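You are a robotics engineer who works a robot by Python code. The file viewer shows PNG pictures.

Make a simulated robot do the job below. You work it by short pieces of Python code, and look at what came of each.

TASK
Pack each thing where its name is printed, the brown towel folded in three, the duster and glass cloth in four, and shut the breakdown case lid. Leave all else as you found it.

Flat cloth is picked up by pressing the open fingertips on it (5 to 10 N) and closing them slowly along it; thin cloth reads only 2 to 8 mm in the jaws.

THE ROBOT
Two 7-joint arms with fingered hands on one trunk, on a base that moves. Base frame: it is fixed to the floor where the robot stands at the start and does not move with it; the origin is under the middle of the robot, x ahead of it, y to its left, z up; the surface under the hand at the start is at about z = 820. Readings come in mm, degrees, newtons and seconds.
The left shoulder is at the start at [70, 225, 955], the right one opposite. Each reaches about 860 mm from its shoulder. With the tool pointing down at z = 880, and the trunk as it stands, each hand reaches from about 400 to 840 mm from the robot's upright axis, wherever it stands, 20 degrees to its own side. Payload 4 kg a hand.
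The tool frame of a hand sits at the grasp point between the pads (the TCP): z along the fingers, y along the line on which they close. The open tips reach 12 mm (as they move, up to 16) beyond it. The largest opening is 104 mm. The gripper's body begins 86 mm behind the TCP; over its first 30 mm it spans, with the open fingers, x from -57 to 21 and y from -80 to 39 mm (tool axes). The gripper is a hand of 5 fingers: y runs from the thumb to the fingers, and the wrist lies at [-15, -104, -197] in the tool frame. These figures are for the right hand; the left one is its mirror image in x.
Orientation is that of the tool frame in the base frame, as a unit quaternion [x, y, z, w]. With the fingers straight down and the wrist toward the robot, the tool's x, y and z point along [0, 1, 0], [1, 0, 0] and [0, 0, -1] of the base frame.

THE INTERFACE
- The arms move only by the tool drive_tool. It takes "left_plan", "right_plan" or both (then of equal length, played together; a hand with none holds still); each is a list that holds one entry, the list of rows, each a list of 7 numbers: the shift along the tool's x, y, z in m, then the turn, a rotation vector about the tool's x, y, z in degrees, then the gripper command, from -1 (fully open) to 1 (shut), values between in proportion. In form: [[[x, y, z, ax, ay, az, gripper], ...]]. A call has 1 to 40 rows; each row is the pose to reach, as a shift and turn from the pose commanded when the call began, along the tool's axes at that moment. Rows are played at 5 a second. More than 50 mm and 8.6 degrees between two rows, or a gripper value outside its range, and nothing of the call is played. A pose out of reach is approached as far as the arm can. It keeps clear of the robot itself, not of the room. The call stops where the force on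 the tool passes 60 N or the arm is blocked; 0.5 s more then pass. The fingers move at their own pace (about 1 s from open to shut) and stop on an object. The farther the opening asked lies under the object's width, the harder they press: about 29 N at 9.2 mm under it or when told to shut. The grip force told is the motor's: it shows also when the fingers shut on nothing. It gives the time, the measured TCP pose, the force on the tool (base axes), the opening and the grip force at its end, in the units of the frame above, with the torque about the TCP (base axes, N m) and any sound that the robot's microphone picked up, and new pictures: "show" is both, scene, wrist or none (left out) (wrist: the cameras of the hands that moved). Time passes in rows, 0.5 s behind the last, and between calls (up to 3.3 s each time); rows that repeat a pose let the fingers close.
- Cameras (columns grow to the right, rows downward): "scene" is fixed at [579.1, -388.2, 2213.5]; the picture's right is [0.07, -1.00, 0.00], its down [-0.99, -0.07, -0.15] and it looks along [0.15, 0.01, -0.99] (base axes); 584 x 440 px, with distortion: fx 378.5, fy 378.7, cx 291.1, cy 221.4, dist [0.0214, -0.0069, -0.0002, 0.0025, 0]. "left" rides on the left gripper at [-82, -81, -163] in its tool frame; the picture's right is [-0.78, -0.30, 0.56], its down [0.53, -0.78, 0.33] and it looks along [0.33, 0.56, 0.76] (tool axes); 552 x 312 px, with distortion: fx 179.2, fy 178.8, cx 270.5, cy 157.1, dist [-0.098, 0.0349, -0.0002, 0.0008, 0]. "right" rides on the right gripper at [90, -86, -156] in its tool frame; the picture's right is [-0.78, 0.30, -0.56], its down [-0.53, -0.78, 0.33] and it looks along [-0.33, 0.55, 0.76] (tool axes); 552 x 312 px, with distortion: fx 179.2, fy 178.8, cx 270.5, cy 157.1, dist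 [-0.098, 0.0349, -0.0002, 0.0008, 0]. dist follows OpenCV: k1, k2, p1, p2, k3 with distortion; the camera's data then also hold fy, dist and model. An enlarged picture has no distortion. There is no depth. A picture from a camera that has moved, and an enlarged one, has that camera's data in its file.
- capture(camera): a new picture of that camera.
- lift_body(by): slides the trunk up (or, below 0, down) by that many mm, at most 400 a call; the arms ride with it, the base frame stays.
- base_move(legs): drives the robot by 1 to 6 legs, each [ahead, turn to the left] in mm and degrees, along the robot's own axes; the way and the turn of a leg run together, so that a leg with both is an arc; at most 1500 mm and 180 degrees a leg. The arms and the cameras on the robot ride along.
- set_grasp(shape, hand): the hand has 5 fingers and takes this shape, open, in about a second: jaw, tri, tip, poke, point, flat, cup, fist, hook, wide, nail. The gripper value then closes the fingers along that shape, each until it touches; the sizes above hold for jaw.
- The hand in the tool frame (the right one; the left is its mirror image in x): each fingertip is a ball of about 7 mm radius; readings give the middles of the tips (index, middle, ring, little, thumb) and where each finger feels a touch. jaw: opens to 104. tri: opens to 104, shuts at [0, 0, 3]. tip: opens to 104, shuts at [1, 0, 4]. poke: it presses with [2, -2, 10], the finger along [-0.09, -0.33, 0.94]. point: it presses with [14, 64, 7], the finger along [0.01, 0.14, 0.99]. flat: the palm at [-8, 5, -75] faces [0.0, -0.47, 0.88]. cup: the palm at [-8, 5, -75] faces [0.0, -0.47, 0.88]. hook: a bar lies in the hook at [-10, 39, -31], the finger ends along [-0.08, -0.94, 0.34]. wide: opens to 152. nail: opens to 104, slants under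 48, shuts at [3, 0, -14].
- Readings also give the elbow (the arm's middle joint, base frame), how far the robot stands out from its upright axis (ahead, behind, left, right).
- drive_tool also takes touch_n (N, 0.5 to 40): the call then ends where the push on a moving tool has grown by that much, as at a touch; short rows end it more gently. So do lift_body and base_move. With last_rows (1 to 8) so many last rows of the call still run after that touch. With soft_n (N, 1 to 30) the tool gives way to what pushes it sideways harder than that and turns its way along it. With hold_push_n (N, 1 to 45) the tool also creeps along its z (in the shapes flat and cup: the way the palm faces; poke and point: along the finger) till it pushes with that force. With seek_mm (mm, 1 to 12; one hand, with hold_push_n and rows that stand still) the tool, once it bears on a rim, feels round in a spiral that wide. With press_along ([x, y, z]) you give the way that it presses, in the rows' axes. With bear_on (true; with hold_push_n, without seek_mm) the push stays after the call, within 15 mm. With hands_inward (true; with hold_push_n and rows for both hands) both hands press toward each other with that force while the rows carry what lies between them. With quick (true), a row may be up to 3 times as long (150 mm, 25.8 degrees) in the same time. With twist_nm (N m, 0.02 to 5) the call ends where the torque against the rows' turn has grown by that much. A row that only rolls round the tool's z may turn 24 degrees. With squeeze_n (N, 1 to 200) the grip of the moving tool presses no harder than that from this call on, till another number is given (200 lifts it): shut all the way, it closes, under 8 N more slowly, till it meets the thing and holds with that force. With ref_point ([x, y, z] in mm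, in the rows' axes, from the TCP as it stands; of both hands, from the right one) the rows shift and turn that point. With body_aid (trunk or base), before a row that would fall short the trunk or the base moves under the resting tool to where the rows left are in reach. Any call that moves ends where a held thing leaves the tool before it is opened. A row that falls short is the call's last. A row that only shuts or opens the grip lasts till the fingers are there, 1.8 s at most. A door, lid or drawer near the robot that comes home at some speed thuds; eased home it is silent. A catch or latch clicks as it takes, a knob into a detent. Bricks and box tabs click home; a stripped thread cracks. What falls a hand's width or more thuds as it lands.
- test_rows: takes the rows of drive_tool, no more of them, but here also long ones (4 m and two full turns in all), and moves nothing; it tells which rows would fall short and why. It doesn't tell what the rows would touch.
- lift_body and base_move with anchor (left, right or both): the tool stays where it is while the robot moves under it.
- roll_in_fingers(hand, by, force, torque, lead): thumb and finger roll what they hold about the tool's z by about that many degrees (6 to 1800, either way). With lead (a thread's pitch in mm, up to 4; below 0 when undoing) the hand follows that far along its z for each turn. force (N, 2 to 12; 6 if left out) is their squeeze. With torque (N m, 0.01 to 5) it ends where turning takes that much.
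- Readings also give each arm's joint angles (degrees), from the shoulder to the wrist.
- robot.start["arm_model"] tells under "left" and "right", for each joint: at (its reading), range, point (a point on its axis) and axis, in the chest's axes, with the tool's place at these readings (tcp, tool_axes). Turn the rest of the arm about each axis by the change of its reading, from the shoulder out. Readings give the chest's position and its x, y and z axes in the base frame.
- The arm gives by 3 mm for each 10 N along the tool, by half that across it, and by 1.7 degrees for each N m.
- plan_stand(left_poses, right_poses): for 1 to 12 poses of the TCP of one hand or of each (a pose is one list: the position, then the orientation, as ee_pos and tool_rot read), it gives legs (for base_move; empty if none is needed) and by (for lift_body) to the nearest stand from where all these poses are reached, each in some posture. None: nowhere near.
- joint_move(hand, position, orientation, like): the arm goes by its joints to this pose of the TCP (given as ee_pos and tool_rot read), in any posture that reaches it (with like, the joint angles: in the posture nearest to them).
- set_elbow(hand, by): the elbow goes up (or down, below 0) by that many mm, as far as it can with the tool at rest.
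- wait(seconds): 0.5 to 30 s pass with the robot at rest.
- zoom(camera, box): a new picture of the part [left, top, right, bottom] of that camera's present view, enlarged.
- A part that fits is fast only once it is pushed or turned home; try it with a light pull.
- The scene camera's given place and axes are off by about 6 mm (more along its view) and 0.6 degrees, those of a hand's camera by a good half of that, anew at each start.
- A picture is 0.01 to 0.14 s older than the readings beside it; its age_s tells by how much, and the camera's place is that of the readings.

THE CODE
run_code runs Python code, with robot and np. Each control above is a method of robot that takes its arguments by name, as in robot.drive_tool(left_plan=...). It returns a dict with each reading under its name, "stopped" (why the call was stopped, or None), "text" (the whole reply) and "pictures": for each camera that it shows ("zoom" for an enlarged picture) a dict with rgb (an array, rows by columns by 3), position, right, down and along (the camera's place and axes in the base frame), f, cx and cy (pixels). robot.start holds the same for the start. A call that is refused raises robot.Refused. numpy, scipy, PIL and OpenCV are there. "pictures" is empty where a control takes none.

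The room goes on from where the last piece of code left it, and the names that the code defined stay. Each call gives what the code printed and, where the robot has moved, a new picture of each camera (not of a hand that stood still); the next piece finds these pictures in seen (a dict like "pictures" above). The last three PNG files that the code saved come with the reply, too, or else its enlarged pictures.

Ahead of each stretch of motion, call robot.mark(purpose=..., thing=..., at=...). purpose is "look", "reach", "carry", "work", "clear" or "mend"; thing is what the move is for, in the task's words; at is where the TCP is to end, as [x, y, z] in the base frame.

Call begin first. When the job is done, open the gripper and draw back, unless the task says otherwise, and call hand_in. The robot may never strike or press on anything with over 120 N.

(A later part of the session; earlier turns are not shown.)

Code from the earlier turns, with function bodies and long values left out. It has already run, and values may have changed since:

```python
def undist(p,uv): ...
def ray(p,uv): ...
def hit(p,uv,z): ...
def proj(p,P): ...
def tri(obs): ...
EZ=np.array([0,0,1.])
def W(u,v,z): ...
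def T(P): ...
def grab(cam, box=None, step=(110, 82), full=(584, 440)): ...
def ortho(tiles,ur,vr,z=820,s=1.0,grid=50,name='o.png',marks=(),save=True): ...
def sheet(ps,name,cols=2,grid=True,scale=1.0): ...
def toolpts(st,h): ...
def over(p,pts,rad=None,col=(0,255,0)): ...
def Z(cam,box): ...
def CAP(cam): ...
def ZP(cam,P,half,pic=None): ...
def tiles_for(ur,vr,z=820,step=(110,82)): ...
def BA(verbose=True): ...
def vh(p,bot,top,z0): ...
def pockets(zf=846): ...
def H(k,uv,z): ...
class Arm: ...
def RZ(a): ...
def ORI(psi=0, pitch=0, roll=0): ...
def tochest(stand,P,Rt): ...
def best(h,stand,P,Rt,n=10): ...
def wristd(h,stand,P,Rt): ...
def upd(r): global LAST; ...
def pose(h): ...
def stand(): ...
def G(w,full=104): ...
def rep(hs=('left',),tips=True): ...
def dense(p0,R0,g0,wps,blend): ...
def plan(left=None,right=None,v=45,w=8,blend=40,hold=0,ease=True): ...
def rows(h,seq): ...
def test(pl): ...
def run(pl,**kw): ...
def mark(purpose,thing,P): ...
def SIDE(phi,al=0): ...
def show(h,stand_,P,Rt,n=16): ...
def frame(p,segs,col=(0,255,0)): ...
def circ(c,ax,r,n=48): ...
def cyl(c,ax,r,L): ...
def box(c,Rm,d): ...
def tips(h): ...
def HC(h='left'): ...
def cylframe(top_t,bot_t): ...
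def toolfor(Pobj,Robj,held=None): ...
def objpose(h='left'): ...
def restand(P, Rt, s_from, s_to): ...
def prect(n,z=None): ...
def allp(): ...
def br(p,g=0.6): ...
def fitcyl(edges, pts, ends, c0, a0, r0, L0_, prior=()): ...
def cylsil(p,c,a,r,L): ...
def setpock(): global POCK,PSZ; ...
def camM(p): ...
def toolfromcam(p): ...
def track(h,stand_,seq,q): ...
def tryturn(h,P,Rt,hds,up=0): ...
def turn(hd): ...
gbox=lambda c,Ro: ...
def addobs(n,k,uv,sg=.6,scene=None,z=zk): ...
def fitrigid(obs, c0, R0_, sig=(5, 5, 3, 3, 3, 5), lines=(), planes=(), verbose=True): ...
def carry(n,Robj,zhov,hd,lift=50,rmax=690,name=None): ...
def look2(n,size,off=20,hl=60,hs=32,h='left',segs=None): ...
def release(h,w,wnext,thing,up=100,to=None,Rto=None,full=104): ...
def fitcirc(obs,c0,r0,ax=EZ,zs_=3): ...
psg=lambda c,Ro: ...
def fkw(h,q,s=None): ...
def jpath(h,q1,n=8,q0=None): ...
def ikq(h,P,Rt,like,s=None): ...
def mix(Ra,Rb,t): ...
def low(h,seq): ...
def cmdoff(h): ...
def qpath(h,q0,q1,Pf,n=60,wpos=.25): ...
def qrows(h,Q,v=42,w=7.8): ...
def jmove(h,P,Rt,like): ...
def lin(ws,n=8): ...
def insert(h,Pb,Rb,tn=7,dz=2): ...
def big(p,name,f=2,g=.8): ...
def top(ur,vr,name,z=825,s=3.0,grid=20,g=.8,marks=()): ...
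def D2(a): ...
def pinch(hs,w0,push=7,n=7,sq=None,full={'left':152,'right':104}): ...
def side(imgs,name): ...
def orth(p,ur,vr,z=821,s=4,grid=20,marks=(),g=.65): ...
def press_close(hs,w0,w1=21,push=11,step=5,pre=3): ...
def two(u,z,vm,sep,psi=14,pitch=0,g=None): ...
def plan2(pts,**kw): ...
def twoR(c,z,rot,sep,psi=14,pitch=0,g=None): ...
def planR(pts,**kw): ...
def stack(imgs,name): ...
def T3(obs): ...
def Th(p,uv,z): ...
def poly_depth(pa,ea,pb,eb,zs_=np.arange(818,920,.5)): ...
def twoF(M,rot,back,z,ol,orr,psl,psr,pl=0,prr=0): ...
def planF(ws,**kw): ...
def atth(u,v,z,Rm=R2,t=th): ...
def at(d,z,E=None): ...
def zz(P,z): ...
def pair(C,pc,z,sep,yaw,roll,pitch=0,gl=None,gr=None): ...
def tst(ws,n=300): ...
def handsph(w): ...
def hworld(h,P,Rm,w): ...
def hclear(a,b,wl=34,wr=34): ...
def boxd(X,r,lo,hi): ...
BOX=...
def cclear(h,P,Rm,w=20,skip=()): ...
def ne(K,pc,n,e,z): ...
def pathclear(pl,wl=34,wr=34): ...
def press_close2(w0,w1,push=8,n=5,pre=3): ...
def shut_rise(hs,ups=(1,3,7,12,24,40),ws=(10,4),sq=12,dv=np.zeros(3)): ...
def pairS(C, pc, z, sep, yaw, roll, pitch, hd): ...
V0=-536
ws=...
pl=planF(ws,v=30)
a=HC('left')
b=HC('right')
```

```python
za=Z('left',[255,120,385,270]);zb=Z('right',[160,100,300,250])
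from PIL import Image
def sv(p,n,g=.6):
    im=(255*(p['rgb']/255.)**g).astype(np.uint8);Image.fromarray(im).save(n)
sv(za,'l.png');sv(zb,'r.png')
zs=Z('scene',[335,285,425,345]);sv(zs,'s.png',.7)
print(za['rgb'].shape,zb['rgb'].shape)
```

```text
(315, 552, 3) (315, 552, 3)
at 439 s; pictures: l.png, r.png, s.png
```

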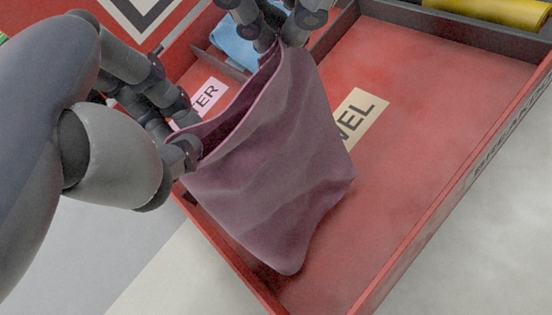

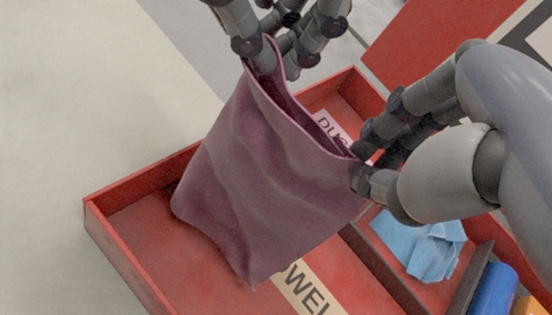

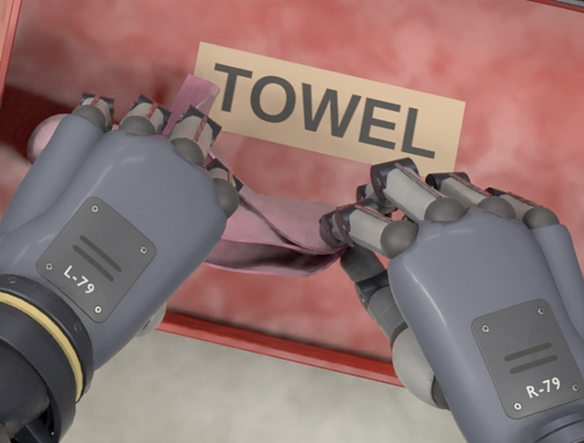

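```python
ws=[pair((588,V0),0,1088,84,26,8,12),pair((660,V0),0,1020,84,26,8,12),pair((760,V0),0,925,84,26,8,12),pair((800,V0),0,897,84,26,8,16),pair((850,V0),0,890,84,25,8,21)]
pl=planF(ws,v=24,blend=25);print(len(pl['left']),pathclear(pl,5,2),min(cclear('left',p[0],p[1],5)[1] for p in pl['left']),min(cclear('right',p[0],p[1],5)[1] for p in pl['right']));r=test(pl)
if 'every row' in r['text']:
    mark('carry','duster',ws[-1][0][0]);r=run(pl)
    rep(('left','right'))
    a=HC('left');b=HC('right');big(a,'l.png',2,.8);big(b,'r.png',2,.8)
    o=top((540,940),(-700,-400),'t1.png',z=850,s=2.5)
```

```text
17 (np.float64(23.3), 2) 11.4 24.4
17 rows: every row is in reach
left fingertips at the last pose, as now bent (base frame): [[763.0, -637.0, 890.0], [773.0, -622.0, 888.0], [778.0, -607.0, 888.0], [786.0, -592.0, 897.0], [755.0, -624.0, 887.0]]
right fingertips at the last pose, as now bent (base frame): [[752.0, -697.0, 889.0], [756.0, -715.0, 887.0], [754.0, -733.0, 886.0], [756.0, -749.0, 896.0], [740.0, -708.0, 885.0]]
t 442.4 stopped: None stand [161.1, -278.5, -14.8, 1183.6]
left uvz [ 849.9 -494.9  889.7] psi -25.0 z [0.26, -0.28, -0.92] F [-0.5 -1.6  2.4] w 5.3 gf 13.7 q [79, 13, -101, 69, 25, -40, 85] elb [609.0, -107.0, 1120.0]
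   tips [[-6.2, 8.7, 3.4], [11.1, 9.1, 2.5], [26.9, 3.6, -0.8], [42.0, 5.6, -12.3], [-1.4, -5.2, 0.3]]
right uvz [ 849.7 -577.8  889.7] psi 24.9 z [0.26, 0.28, -0.92] F [-1.3  0.1  1.1] w 0.0 gf 6.2 q [74, 28, -86, 52, 124, -28, -42] elb [415.0, -720.0, 1101.0]
   tips [[7.1, 8.9, 5.5], [-10.7, 6.9, 4.3], [-27.9, 0.3, 0.4], [-42.3, 2.3, -11.4], [-0.5, -5.9, 2.7]]
    left joints allow a turn about the tool's z of [80.0, -80.0]
    right joints allow a turn about the tool's z of [10.0, -30.0]
at 443 s; pictures: scene, right, left, l.png, r.png, t1.png
```

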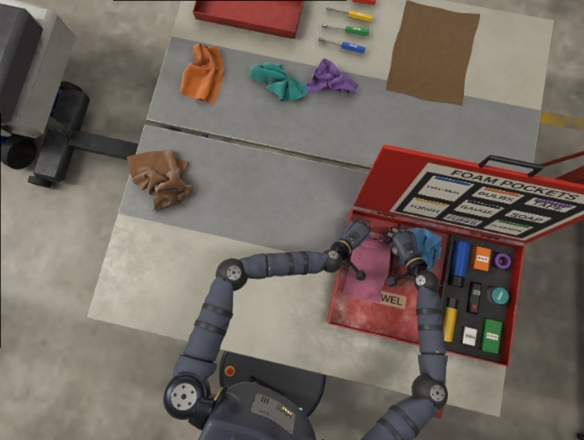

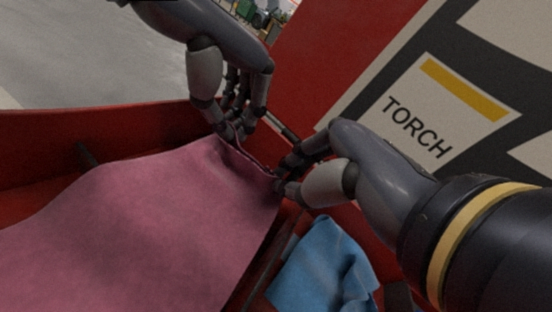

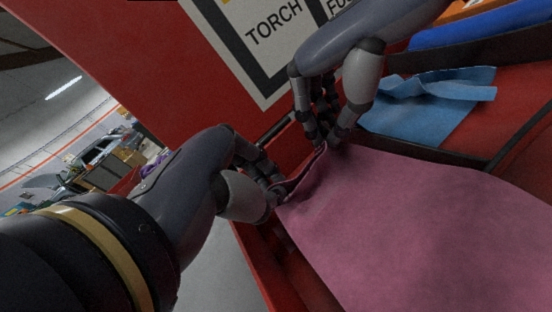

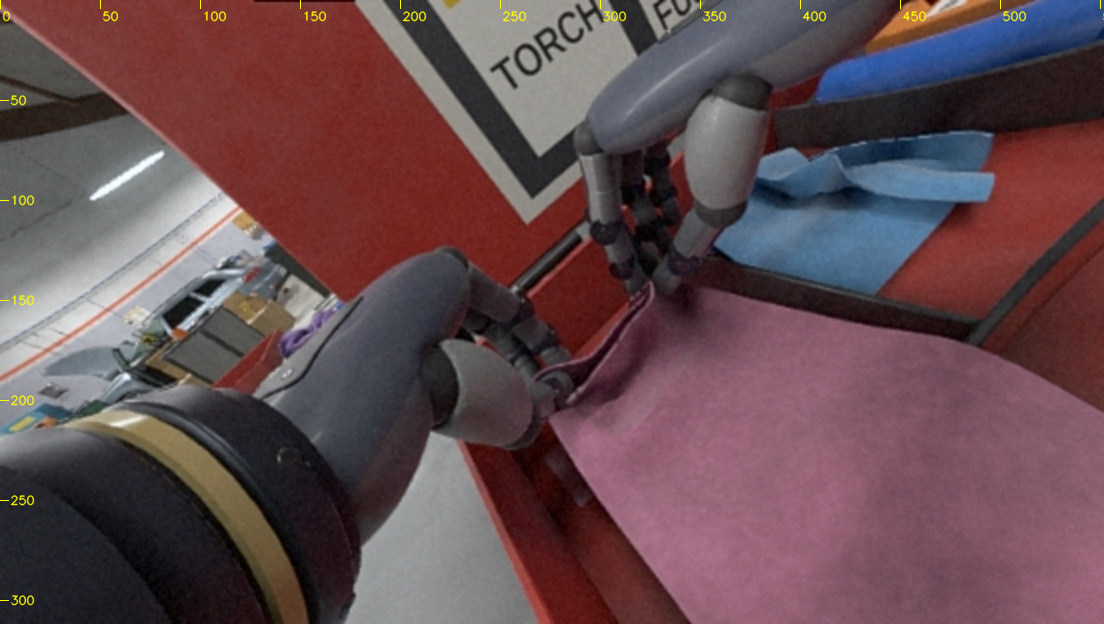

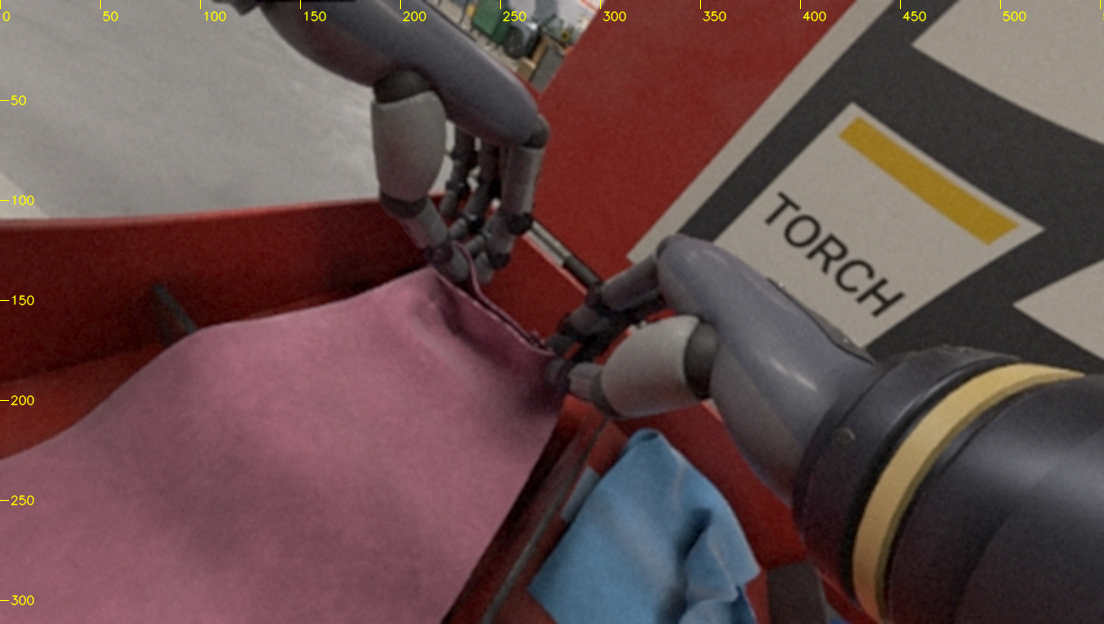

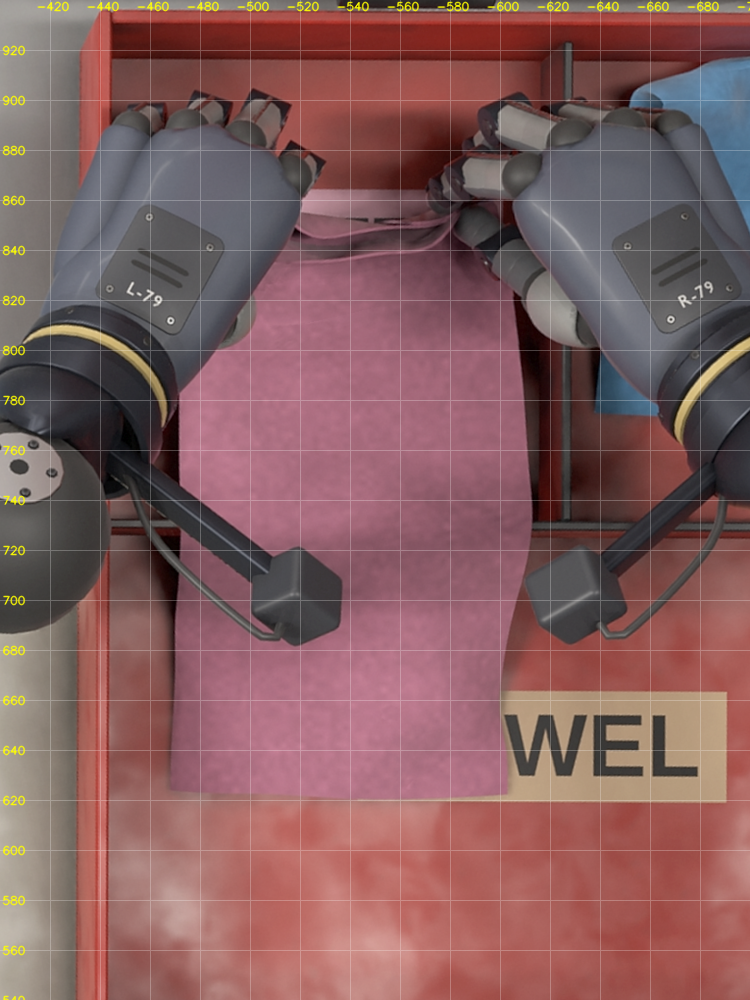

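```python
V1=-532
ws=[pair((872,V1-2),0,915,84,25,8,22),pair((884,V1),0,990,84,24,8,22)]
pl=planF(ws,v=24,blend=20);print(len(pl['left']),pathclear(pl,5,2),min(cclear('left',p[0],p[1],5)[1] for p in pl['left']),min(cclear('right',p[0],p[1],5)[1] for p in pl['right']));r=test(pl)
if 'every row' in r['text']:
    mark('work','duster',ws[-1][0][0]);r=run(pl)
    rep(('left','right'))
    a=HC('left');b=HC('right');big(a,'l.png',2,.8);big(b,'r.png',2,.8)
    o=top((640,940),(-700,-400),'t1.png',z=850,s=2.5)
```

```text
6 (np.float64(33.4), 5) 14.6 19.2
6 rows: every row is in reach
left fingertips at the last pose, as now bent (base frame): [[798.0, -637.0, 991.0], [807.0, -623.0, 989.0], [813.0, -607.0, 988.0], [820.0, -592.0, 998.0], [789.0, -625.0, 987.0]]
right fingertips at the last pose, as now bent (base frame): [[787.0, -699.0, 990.0], [790.0, -717.0, 988.0], [788.0, -735.0, 987.0], [790.0, -751.0, 997.0], [775.0, -710.0, 985.0]]
t 444.4 stopped: None stand [161.0, -278.6, -14.8, 1184.4]
left uvz [ 884.  -490.7  990.2] psi -23.9 z [0.28, -0.28, -0.92] F [ 0.5 -2.5  1.2] w 5.3 gf 14.1 q [90, 14, -100, 67, 41, -40, 75] elb [615.0, -106.0, 1180.0]
   tips [[-6.2, 8.7, 3.4], [11.1, 9.1, 2.5], [26.9, 3.6, -0.8], [42.0, 5.6, -12.3], [-1.4, -5.2, 0.3]]
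right uvz [ 884.1 -573.6  990. ] psi 23.9 z [0.28, 0.28, -0.92] F [-0.7 -0.6 -0.5] w 0.0 gf 6.6 q [85, 24, -90, 48, 124, -34, -35] elb [438.0, -707.0, 1156.0]
   tips [[7.1, 8.9, 5.5], [-10.7, 6.9, 4.3], [-27.9, 0.3, 0.4], [-42.3, 2.3, -11.4], [-0.5, -5.9, 2.7]]
    left joints allow a turn about the tool's z of [20.0, -80.0]
    right joints allow a turn about the tool's z of [10.0, -20.0]
at 445 s; pictures: scene, right, left, l.png, r.png, t1.png
```

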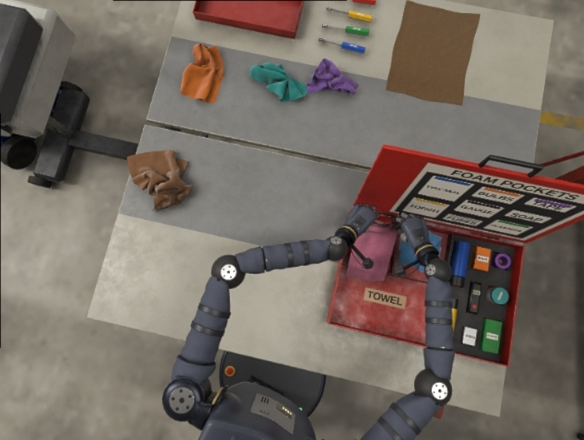

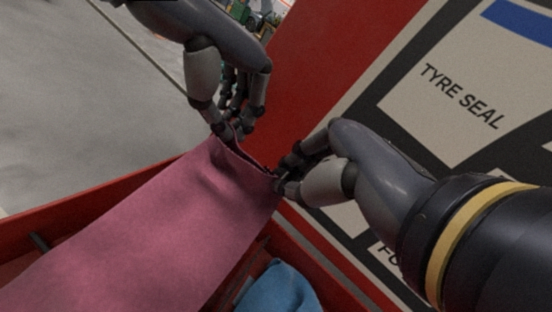

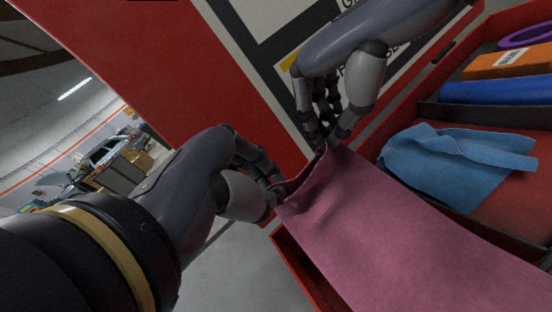

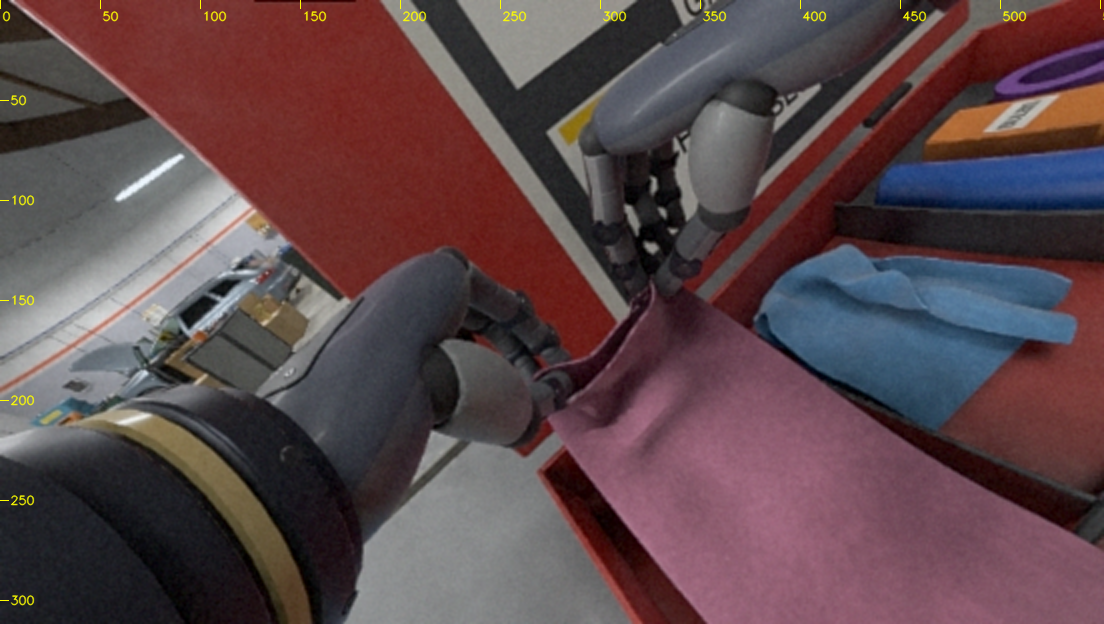

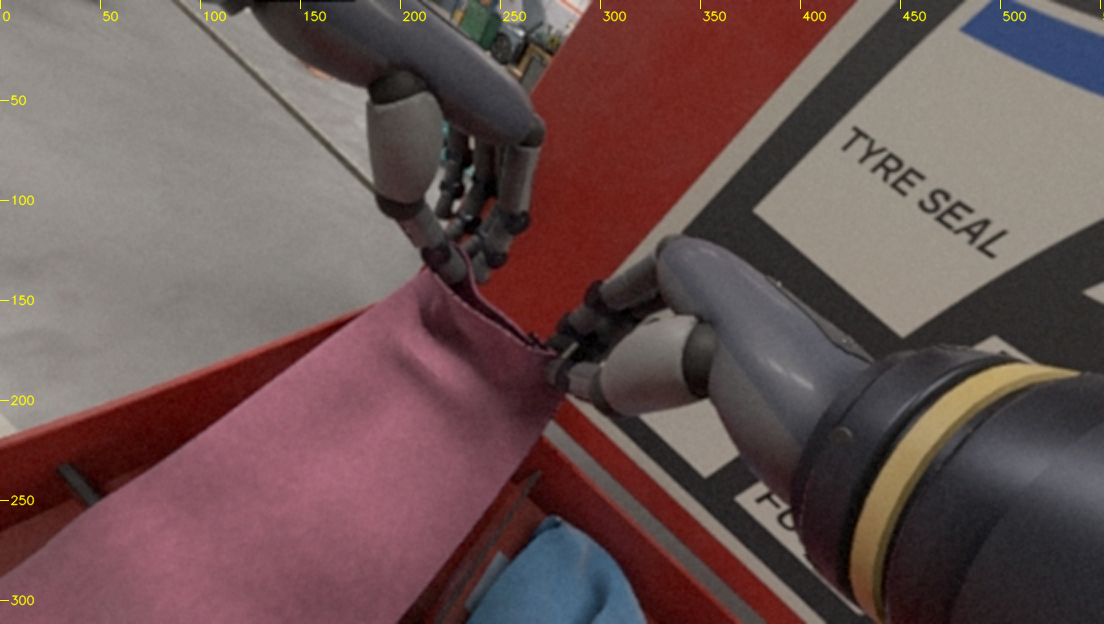

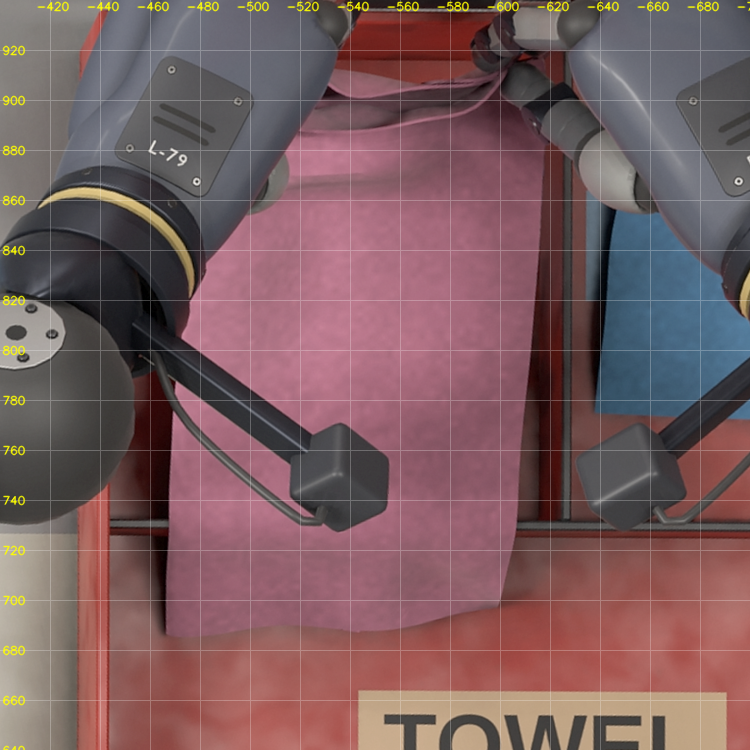

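```python
z1=ZP('scene',W(705,-535,850),24);sv(z1,'s.png',.7)
z2=Z('left',[400,170,552,312]);sv(z2,'l.png',.7)
z3=Z('right',[150,190,300,312]);sv(z3,'r.png',.7)
```

```text
at 445 s; pictures: s.png, l.png, r.png
```

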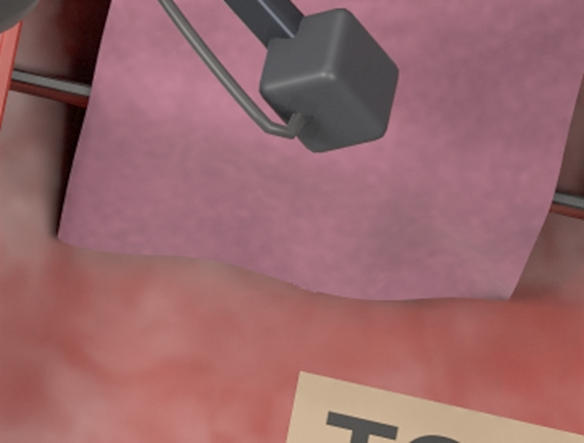

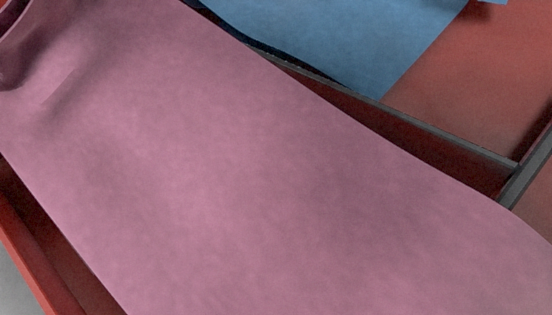

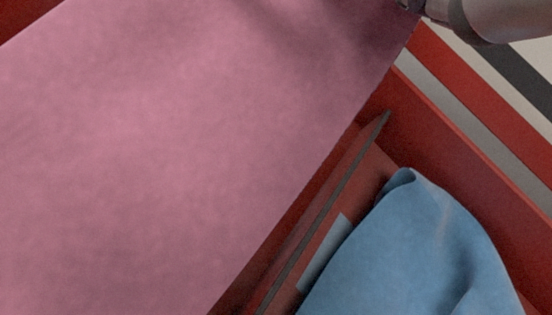

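```python
ws=[pair((830,V1),0,1052,84,25,8,17),pair((768,V1),0,1108,84,26,8,12),pair((762,V1),0,1124,84,26,8,12),pair((772,V1),0,1118,84,26,8,12),pair((772,V1),0,1088,84,26,8,12),pair((822,V1),0,1036,84,25,8,17),pair((868,V1),0,985,84,24,8,22)]
pl=planF(ws,v=[30,28,14,10,14,20,20],blend=10);print(len(pl['left']),pathclear(pl,5,2),min(cclear('left',p[0],p[1],5)[1] for p in pl['left']),min(cclear('right',p[0],p[1],5)[1] for p in pl['right']));r=test(pl)
if 'every row' in r['text']:
    mark('work','duster',ws[-1][0][0]);r=run(pl)
    rep(('left','right'))
    a=HC('left');b=HC('right');big(a,'l.png',2,.8);big(b,'r.png',2,.8)
    o=top((640,940),(-700,-400),'t1.png',z=830,s=2.5)
```

```text
18 (np.float64(23.3), 6) 33.5 33.5
18 rows: every row is in reach
left fingertips at the last pose, as now bent (base frame): [[782.0, -634.0, 985.0], [791.0, -620.0, 984.0], [797.0, -604.0, 983.0], [805.0, -589.0, 993.0], [774.0, -622.0, 982.0]]
right fingertips at the last pose, as now bent (base frame): [[771.0, -697.0, 985.0], [774.0, -715.0, 983.0], [772.0, -733.0, 982.0], [774.0, -749.0, 992.0], [759.0, -707.0, 980.0]]
t 448.7 stopped: None stand [160.9, -278.6, -14.8, 1186.4]
left uvz [ 868.1 -489.9  984.9] psi -24.3 z [0.28, -0.28, -0.92] F [-0.2 -2.4  1.6] w 5.3 gf 13.7 q [89, 15, -100, 72, 37, -42, 79] elb [616.0, -99.0, 1179.0]
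   tips [[-6.2, 8.7, 3.4], [11.1, 9.1, 2.5], [26.9, 3.6, -0.8], [42.0, 5.6, -12.3], [-1.4, -5.2, 0.3]]
right uvz [ 867.9 -574.4  984.6] psi 24.0 z [0.28, 0.28, -0.92] F [-1.8  0.9  0.3] w 0.0 gf 6.5 q [84, 28, -90, 55, 122, -31, -32] elb [424.0, -724.0, 1155.0]
   tips [[6.2, 8.9, 4.4], [-10.4, 5.1, 5.2], [-27.7, -0.5, -0.4], [-42.3, 1.5, -11.9], [-0.5, -5.9, 2.7]]
    left joints allow a turn about the tool's z of [30.0, -80.0]
    right joints allow a turn about the tool's z of [10.0, -30.0]
at 449 s; pictures: scene, right, left, l.png, r.png, t1.png
```

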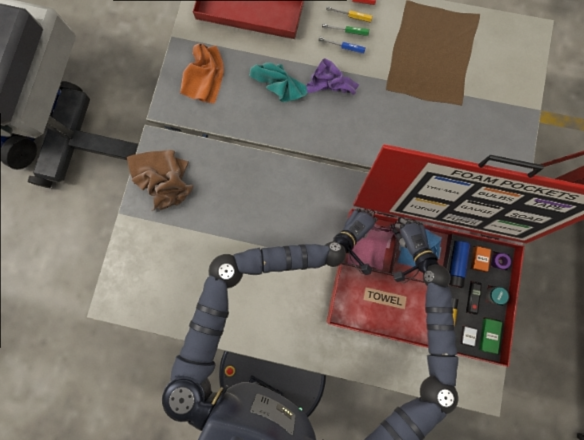

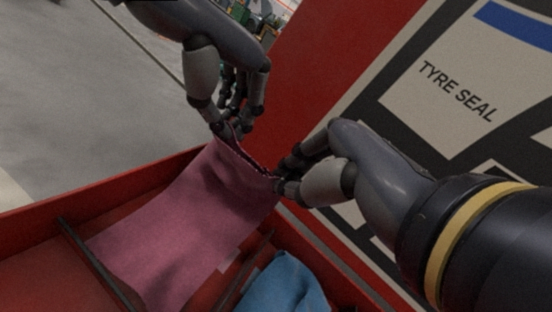

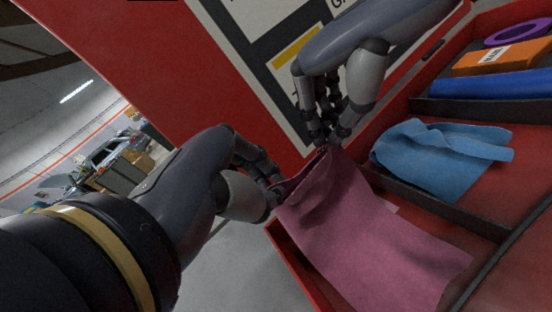

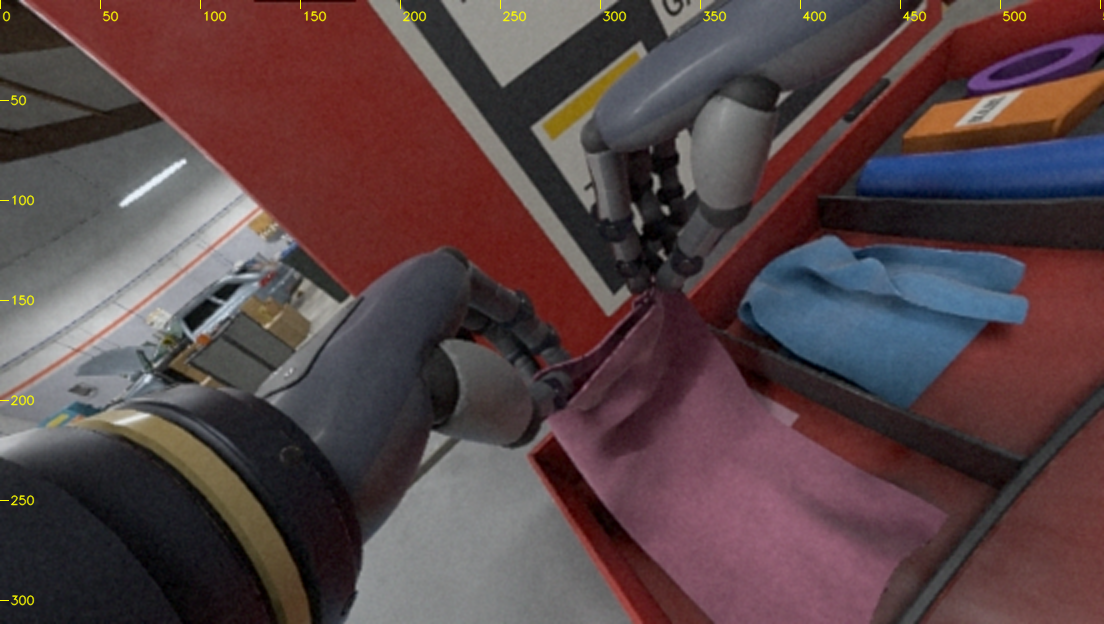

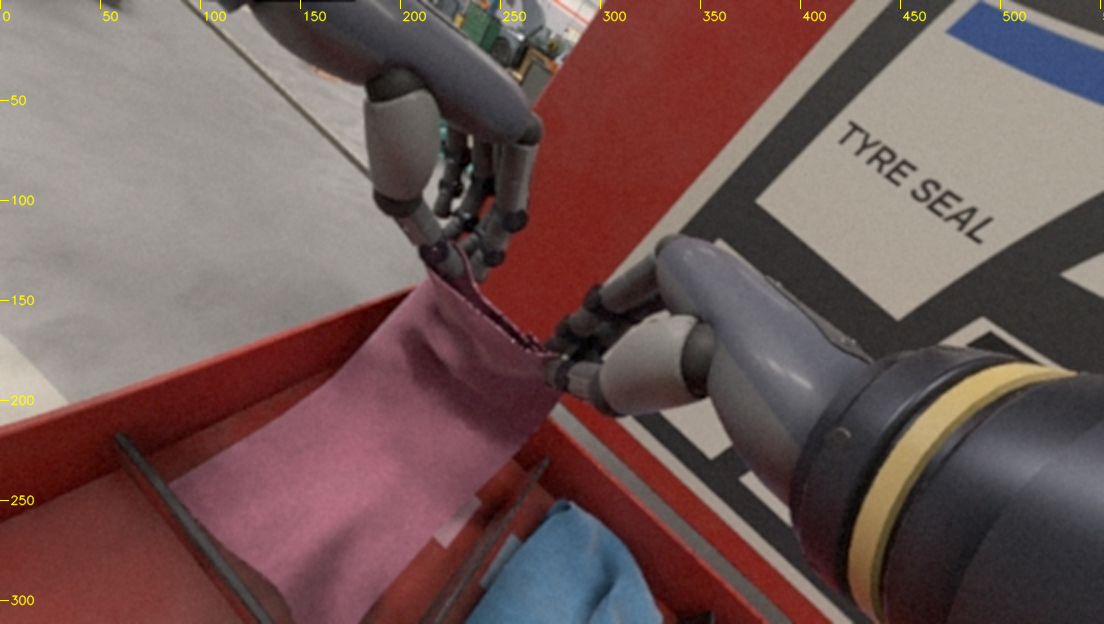

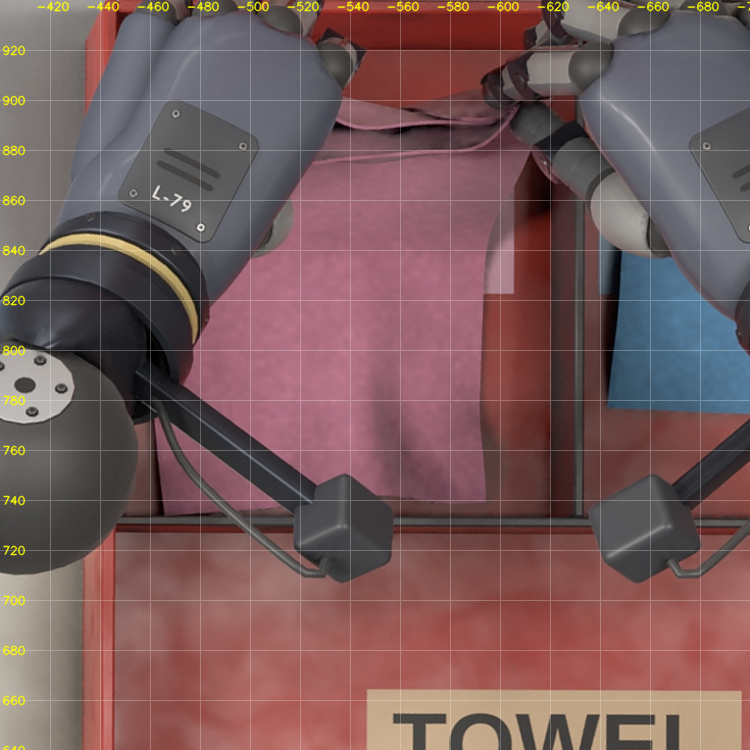

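```python
V2=-530
ws=[pair((872,V1),0,960,84,24,8,22),pair((838,V2),0,944,85,24,8,22),pair((792,V2),0,912,86,24,8,24),pair((756,V2),0,880,86,24,8,26)]
pl=planF(ws,v=[20,20,20,16],blend=15);print(len(pl['left']),pathclear(pl,5,2),min(cclear('left',p[0],p[1],5)[::-1] for p in pl['left']),min(cclear('right',p[0],p[1],5)[::-1] for p in pl['right']));r=test(pl)
print(cclear('left',*ws[-1][0][:2],30),cclear('right',*ws[-1][1][:2],30))
if 'every row' in r['text'] and min(cclear(h,p[0],p[1],5)[1] for h in pl for p in pl[h])>2:
    mark('work','duster',ws[-1][0][0]);r=run(pl)
    rep(('left','right'))
    a=HC('left');b=HC('right');big(a,'l.png',2,.8);big(b,'r.png',2,.8)
    o=top((640,940),(-700,-400),'t1.png',z=835,s=2.5)
```

```text
11 (np.float64(33.6), 1) (3.4, 'leftwall') (11.6, 'divU')
11 rows: every row is in reach
left fingertips at the last pose, as now bent (base frame): [[672.0, -613.0, 881.0], [682.0, -599.0, 879.0], [687.0, -583.0, 878.0], [694.0, -568.0, 888.0], [664.0, -602.0, 877.0]]
right fingertips at the last pose, as now bent (base frame): [[661.0, -679.0, 881.0], [664.0, -696.0, 877.0], [661.0, -714.0, 876.0], [663.0, -730.0, 886.0], [649.0, -688.0, 875.0]]
('divU', 0.2) ('divU', 0.2)
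t 451.5 stopped: None stand [160.9, -278.6, -14.8, 1184.5]
left uvz [ 756.2 -487.6  879.8] psi -23.7 z [0.34, -0.31, -0.89] F [ 0.3 -2.4  2.9] w 5.3 gf 13.8 q [74, 18, -101, 92, 6, -58, 100] elb [604.0, -77.0, 1095.0]
   tips [[-6.2, 8.7, 3.4], [11.1, 9.1, 2.5], [26.9, 3.6, -0.8], [42.0, 5.6, -12.3], [-1.4, -5.2, 0.3]]
right uvz [ 756.1 -573.3  880.5] psi 24.0 z [0.34, 0.3, -0.89] F [-0.3  1.3 -0.4] w 0.0 gf 6.7 q [74, 46, -97, 84, 116, -9, -30] elb [337.0, -791.0, 1114.0]
   tips [[6.2, 8.9, 4.4], [-10.4, 5.1, 5.2], [-27.7, -0.5, -0.4], [-42.3, 1.5, -11.9], [-0.5, -5.9, 2.7]]
    left joints allow a turn about the tool's z of [210.0, -140.0]
    right joints allow a turn about the tool's z of [0.0, -130.0]
at 452 s; pictures: scene, right, left, l.png, r.png, t1.png
```

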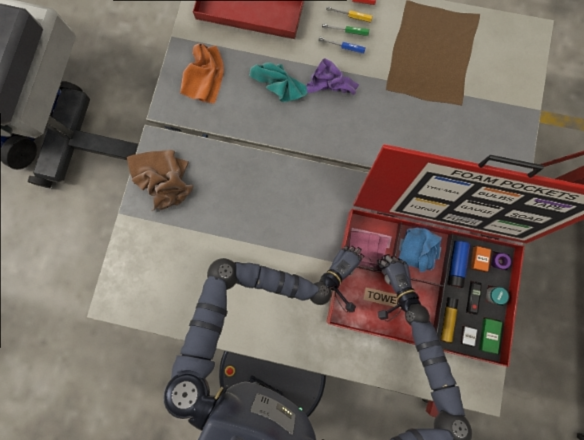

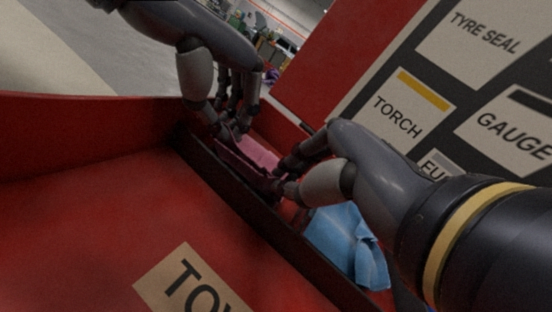

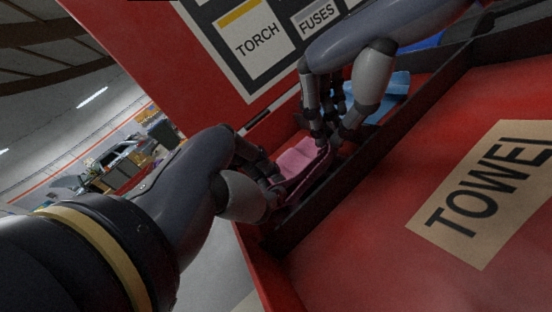

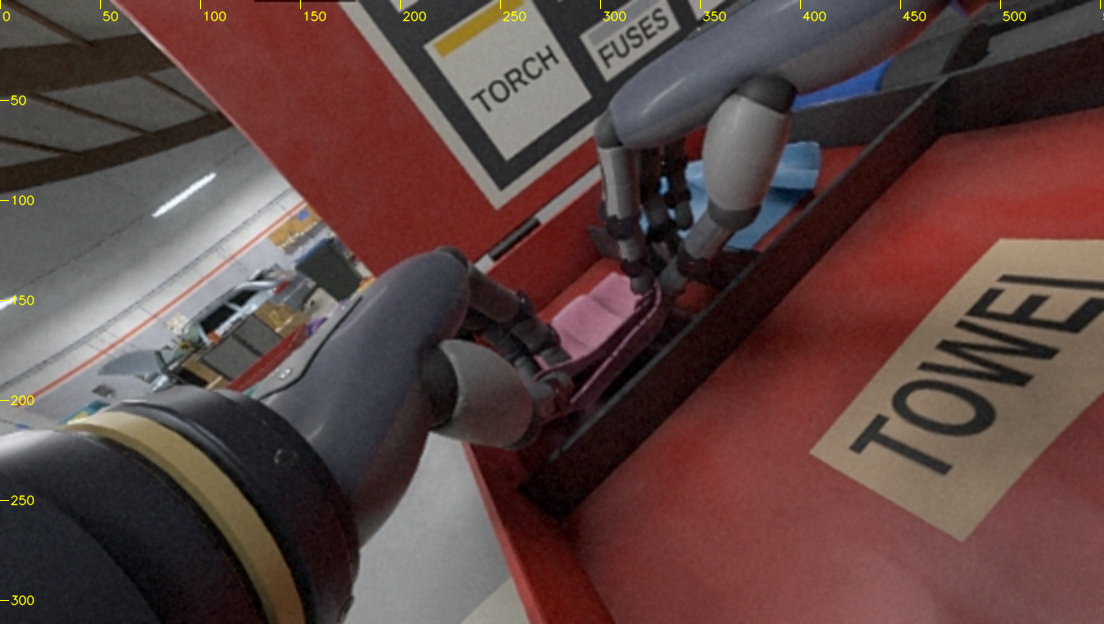

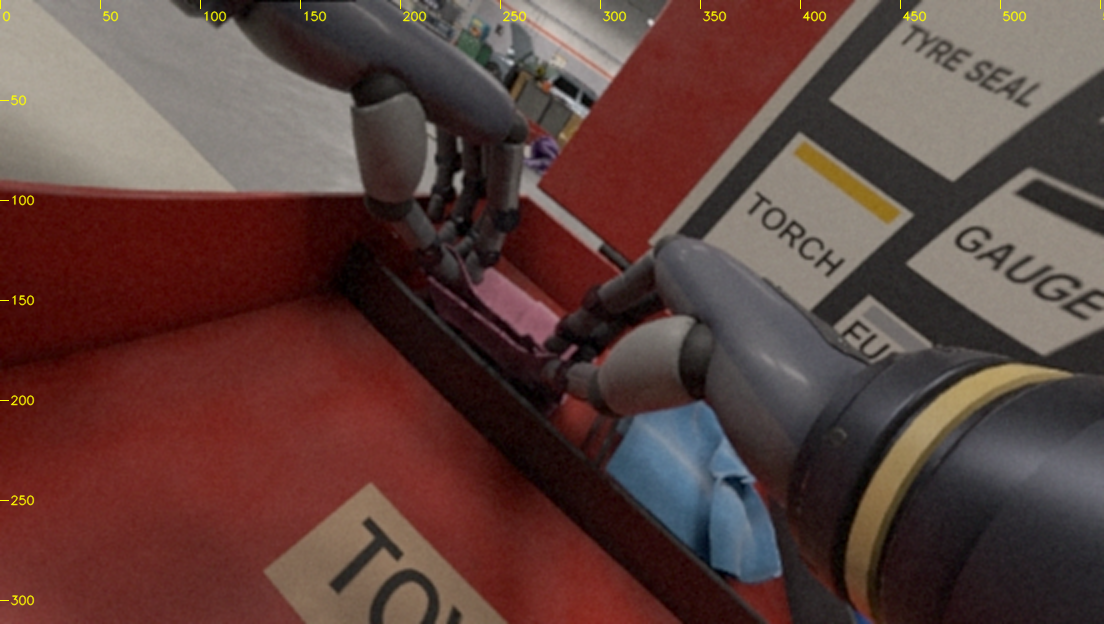

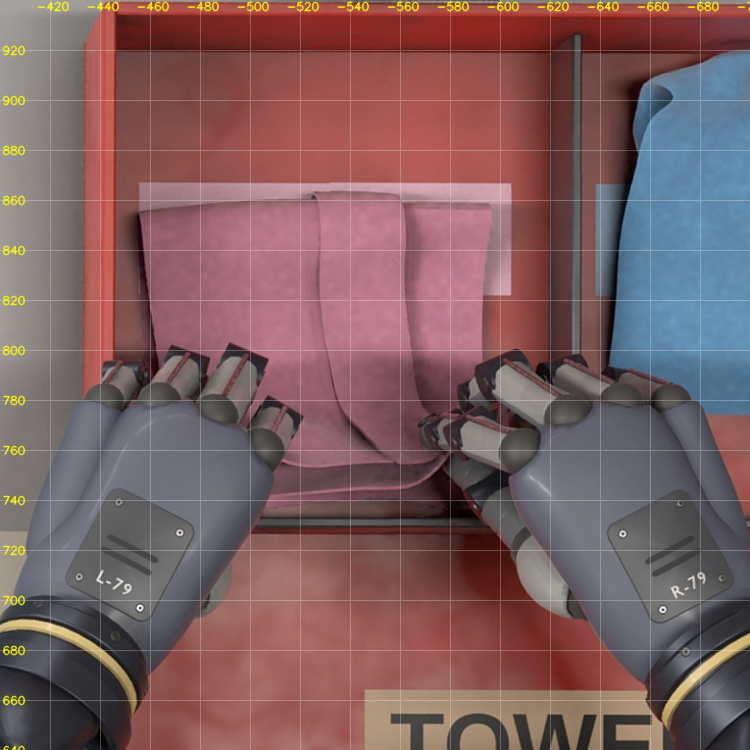

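```python
z1=ZP('scene',W(770,-555,870),14);sv(z1,'s.png',.7)
z2=Z('left',[270,120,350,220]);sv(z2,'l.png',.6)
z3=Z('right',[205,115,305,215]);sv(z3,'r.png',.55)
```

```text
at 452 s; pictures: s.png, l.png, r.png
```

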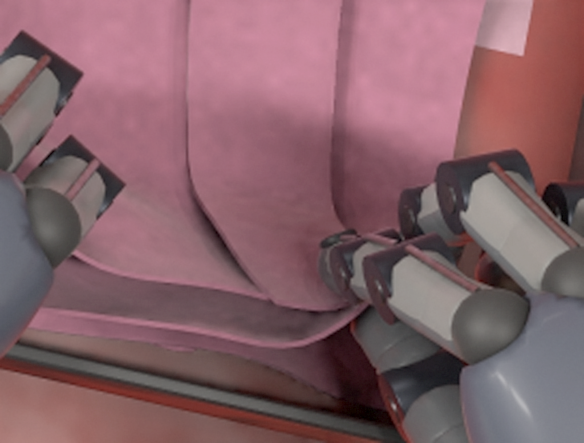

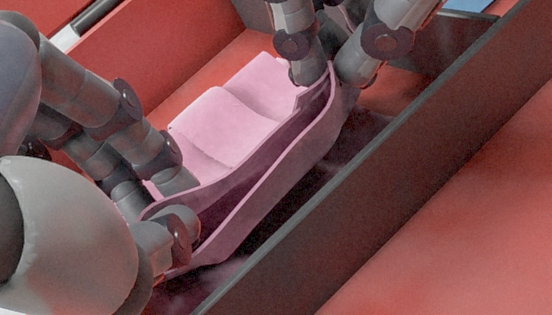

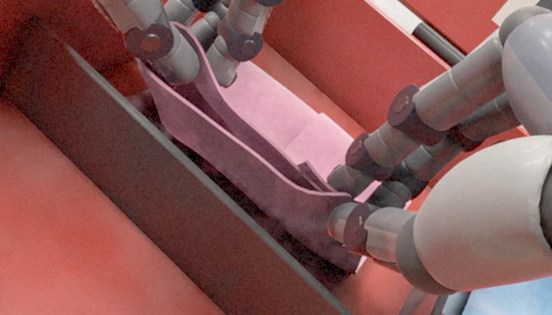

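```python
print(BOX)
for u_,z_,p_ in [(735,884,20),(730,886,20),(726,888,20),(726,888,12),(730,884,12)]:
    w=pair((u_,V2),0,z_,86,25,8,p_)
    print(u_,z_,p_,hclear(w[0],w[1],5,45),cclear('left',*w[0][:2],5),cclear('right',*w[1][:2],2),cclear('right',*w[1][:2],45))
```

```text
{'leftwall': ((514, -438, 820), (925, -434, 896)), 'farwall': ((919, -1040, 820), (925, -434, 897)), 'nearwall': ((514, -1040, 820), (518, -434, 896)), 'divU': ((727, -806, 820), (730, -434, 866)), 'divV': ((728, -624, 820), (925, -620, 866)), 'foam': ((514, -1040, 820), (925, -804, 868)), 'floor': ((514, -1040, 800), (925, -434, 826))}
735 884 20 (np.float64(36.2), 1, 1) ('divU', 3.6) ('divU', 4.1) ('divU', 9.9)
730 886 20 (np.float64(36.2), 1, 1) ('leftwall', 4.2) ('divU', 6.7) ('divU', 15.2)
726 888 20 (np.float64(36.2), 1, 1) ('leftwall', 4.3) ('divU', 10.0) ('divU', 19.7)
726 888 12 (np.float64(20.5), 32, 32) ('leftwall', 4.7) ('divU', 11.2) ('divU', 22.5)
730 884 12 (np.float64(20.5), 32, 32) ('leftwall', 4.7) ('divU', 6.0) ('divU', 17.2)
at 452 s; pictures: none, as the robot has not moved
```

```python
w1=pair((728,-533),0,887,86,25,8,20)
pl=planF([w1],v=12)
mark('mend','duster',w1[1][0]);r=run(pl)
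pR=w1[1]
pl=plan(right=[(pR[0],pR[1],G(30,104)),(pR[0]+EZ*8,pR[1],G(50,104))],v=10);r=run(pl)
rep(('left','right'))
z1=ZP('scene',W(770,-545,860),20);sv(z1,'s.png',.7)
z2=Z('left',[260,110,380,230]);sv(z2,'l.png',.6)
z3=Z('right',[195,105,315,225]);sv(z3,'r.png',.55)
```

```text
t 453.9 stopped: None stand [160.9, -278.6, -14.8, 1184.4]
left uvz [ 728.  -489.2  886.7] psi -25.0 z [0.26, -0.27, -0.93] F [ 1.6 -1.7  2.5] w 5.3 gf 13.7 q [78, 17, -102, 96, 16, -60, 97] elb [608.0, -82.0, 1112.0]
   tips [[-6.2, 8.7, 3.4], [11.1, 9.1, 2.5], [26.9, 3.6, -0.8], [42.0, 5.6, -12.3], [-1.4, -5.2, 0.3]]
right uvz [ 728.1 -575.9  894.4] psi 25.2 z [0.24, 0.27, -0.93] F [ 0.5  0.2 -0.2] w 40.6 gf 0.2 q [86, 48, -110, 90, 112, -11, -18] elb [337.0, -799.0, 1161.0]
   tips [[7.0, 30.9, 3.8], [-11.3, 29.0, 3.4], [-27.0, 28.1, 0.1], [-42.8, 31.6, -12.2], [0.1, -30.5, 3.2]]
    right joints allow a turn about the tool's z of [0.0, -150.0]
at 454 s; pictures: scene, right, left, s.png, l.png, r.png
```

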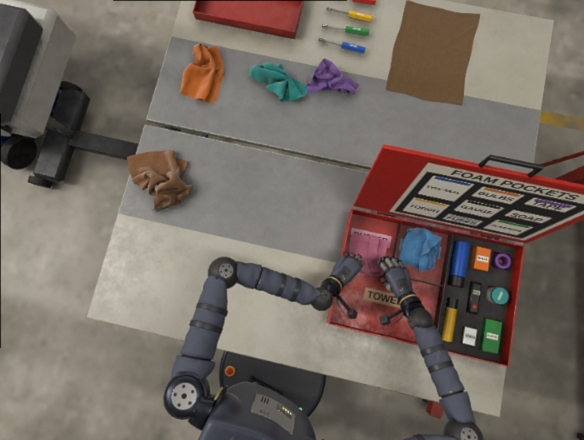

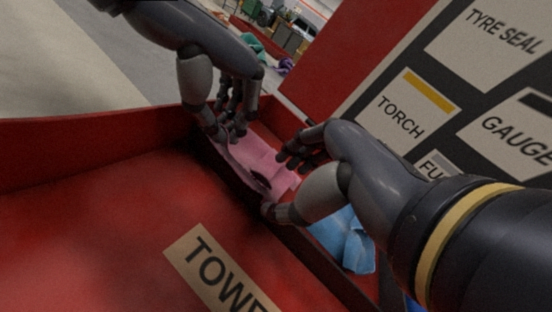

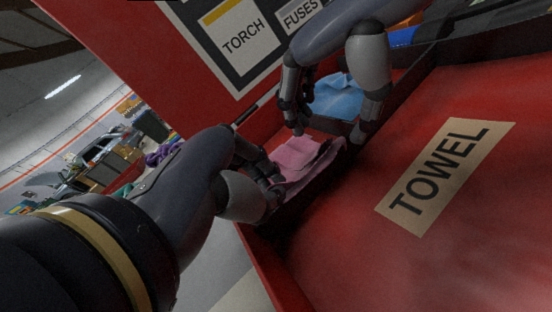

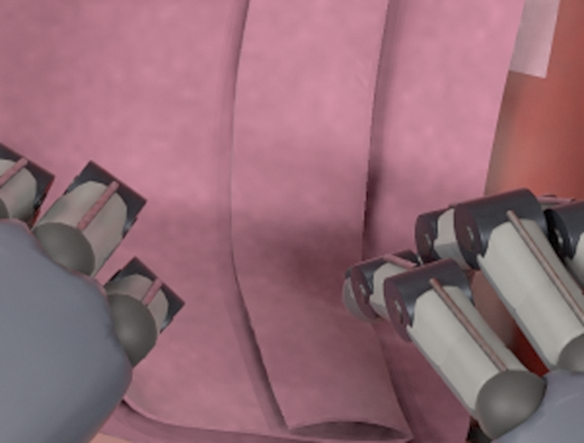

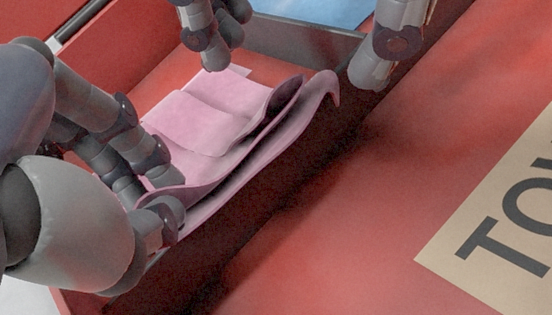

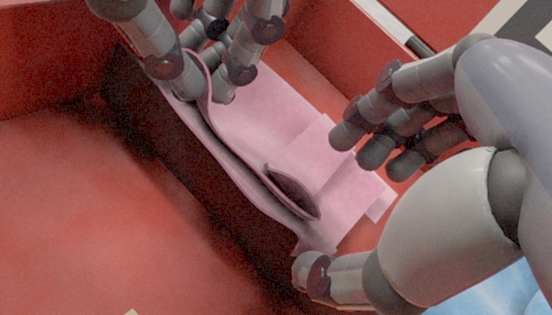

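```python
print('cuff corner',T3([(z1,(289,430)),(z2,(247,137)),(z3,(264,165))]))
print('cuff fold end',T3([(z1,(412,436)),(z2,(303,75)),(z3,(319,218))]))
print('cuff corner LR',T3([(z2,(247,137)),(z3,(264,165))]))
o=top((690,880),(-640,-440),'t1.png',z=868,s=4.5,grid=10)
print([T(t).round(1).tolist() for t in tips('right')])
```

```text
cuff corner (array([ 719.8, -542.3,  886.2]), array([5.8, 5.7, 0.1]))
cuff fold end (array([ 723.9, -576.4,  884.1]), array([0.9, 0.6, 0.7]))
cuff corner LR (array([ 729.6, -540. ,  877. ]), array([0.1, 0.1]))
[[752.1, -556.3, 902.2], [758.9, -573.2, 899.5], [764.7, -588.2, 900.1], [772.1, -604.0, 910.6], [702.9, -587.2, 881.2]]
at 454 s; pictures: t1.png
```

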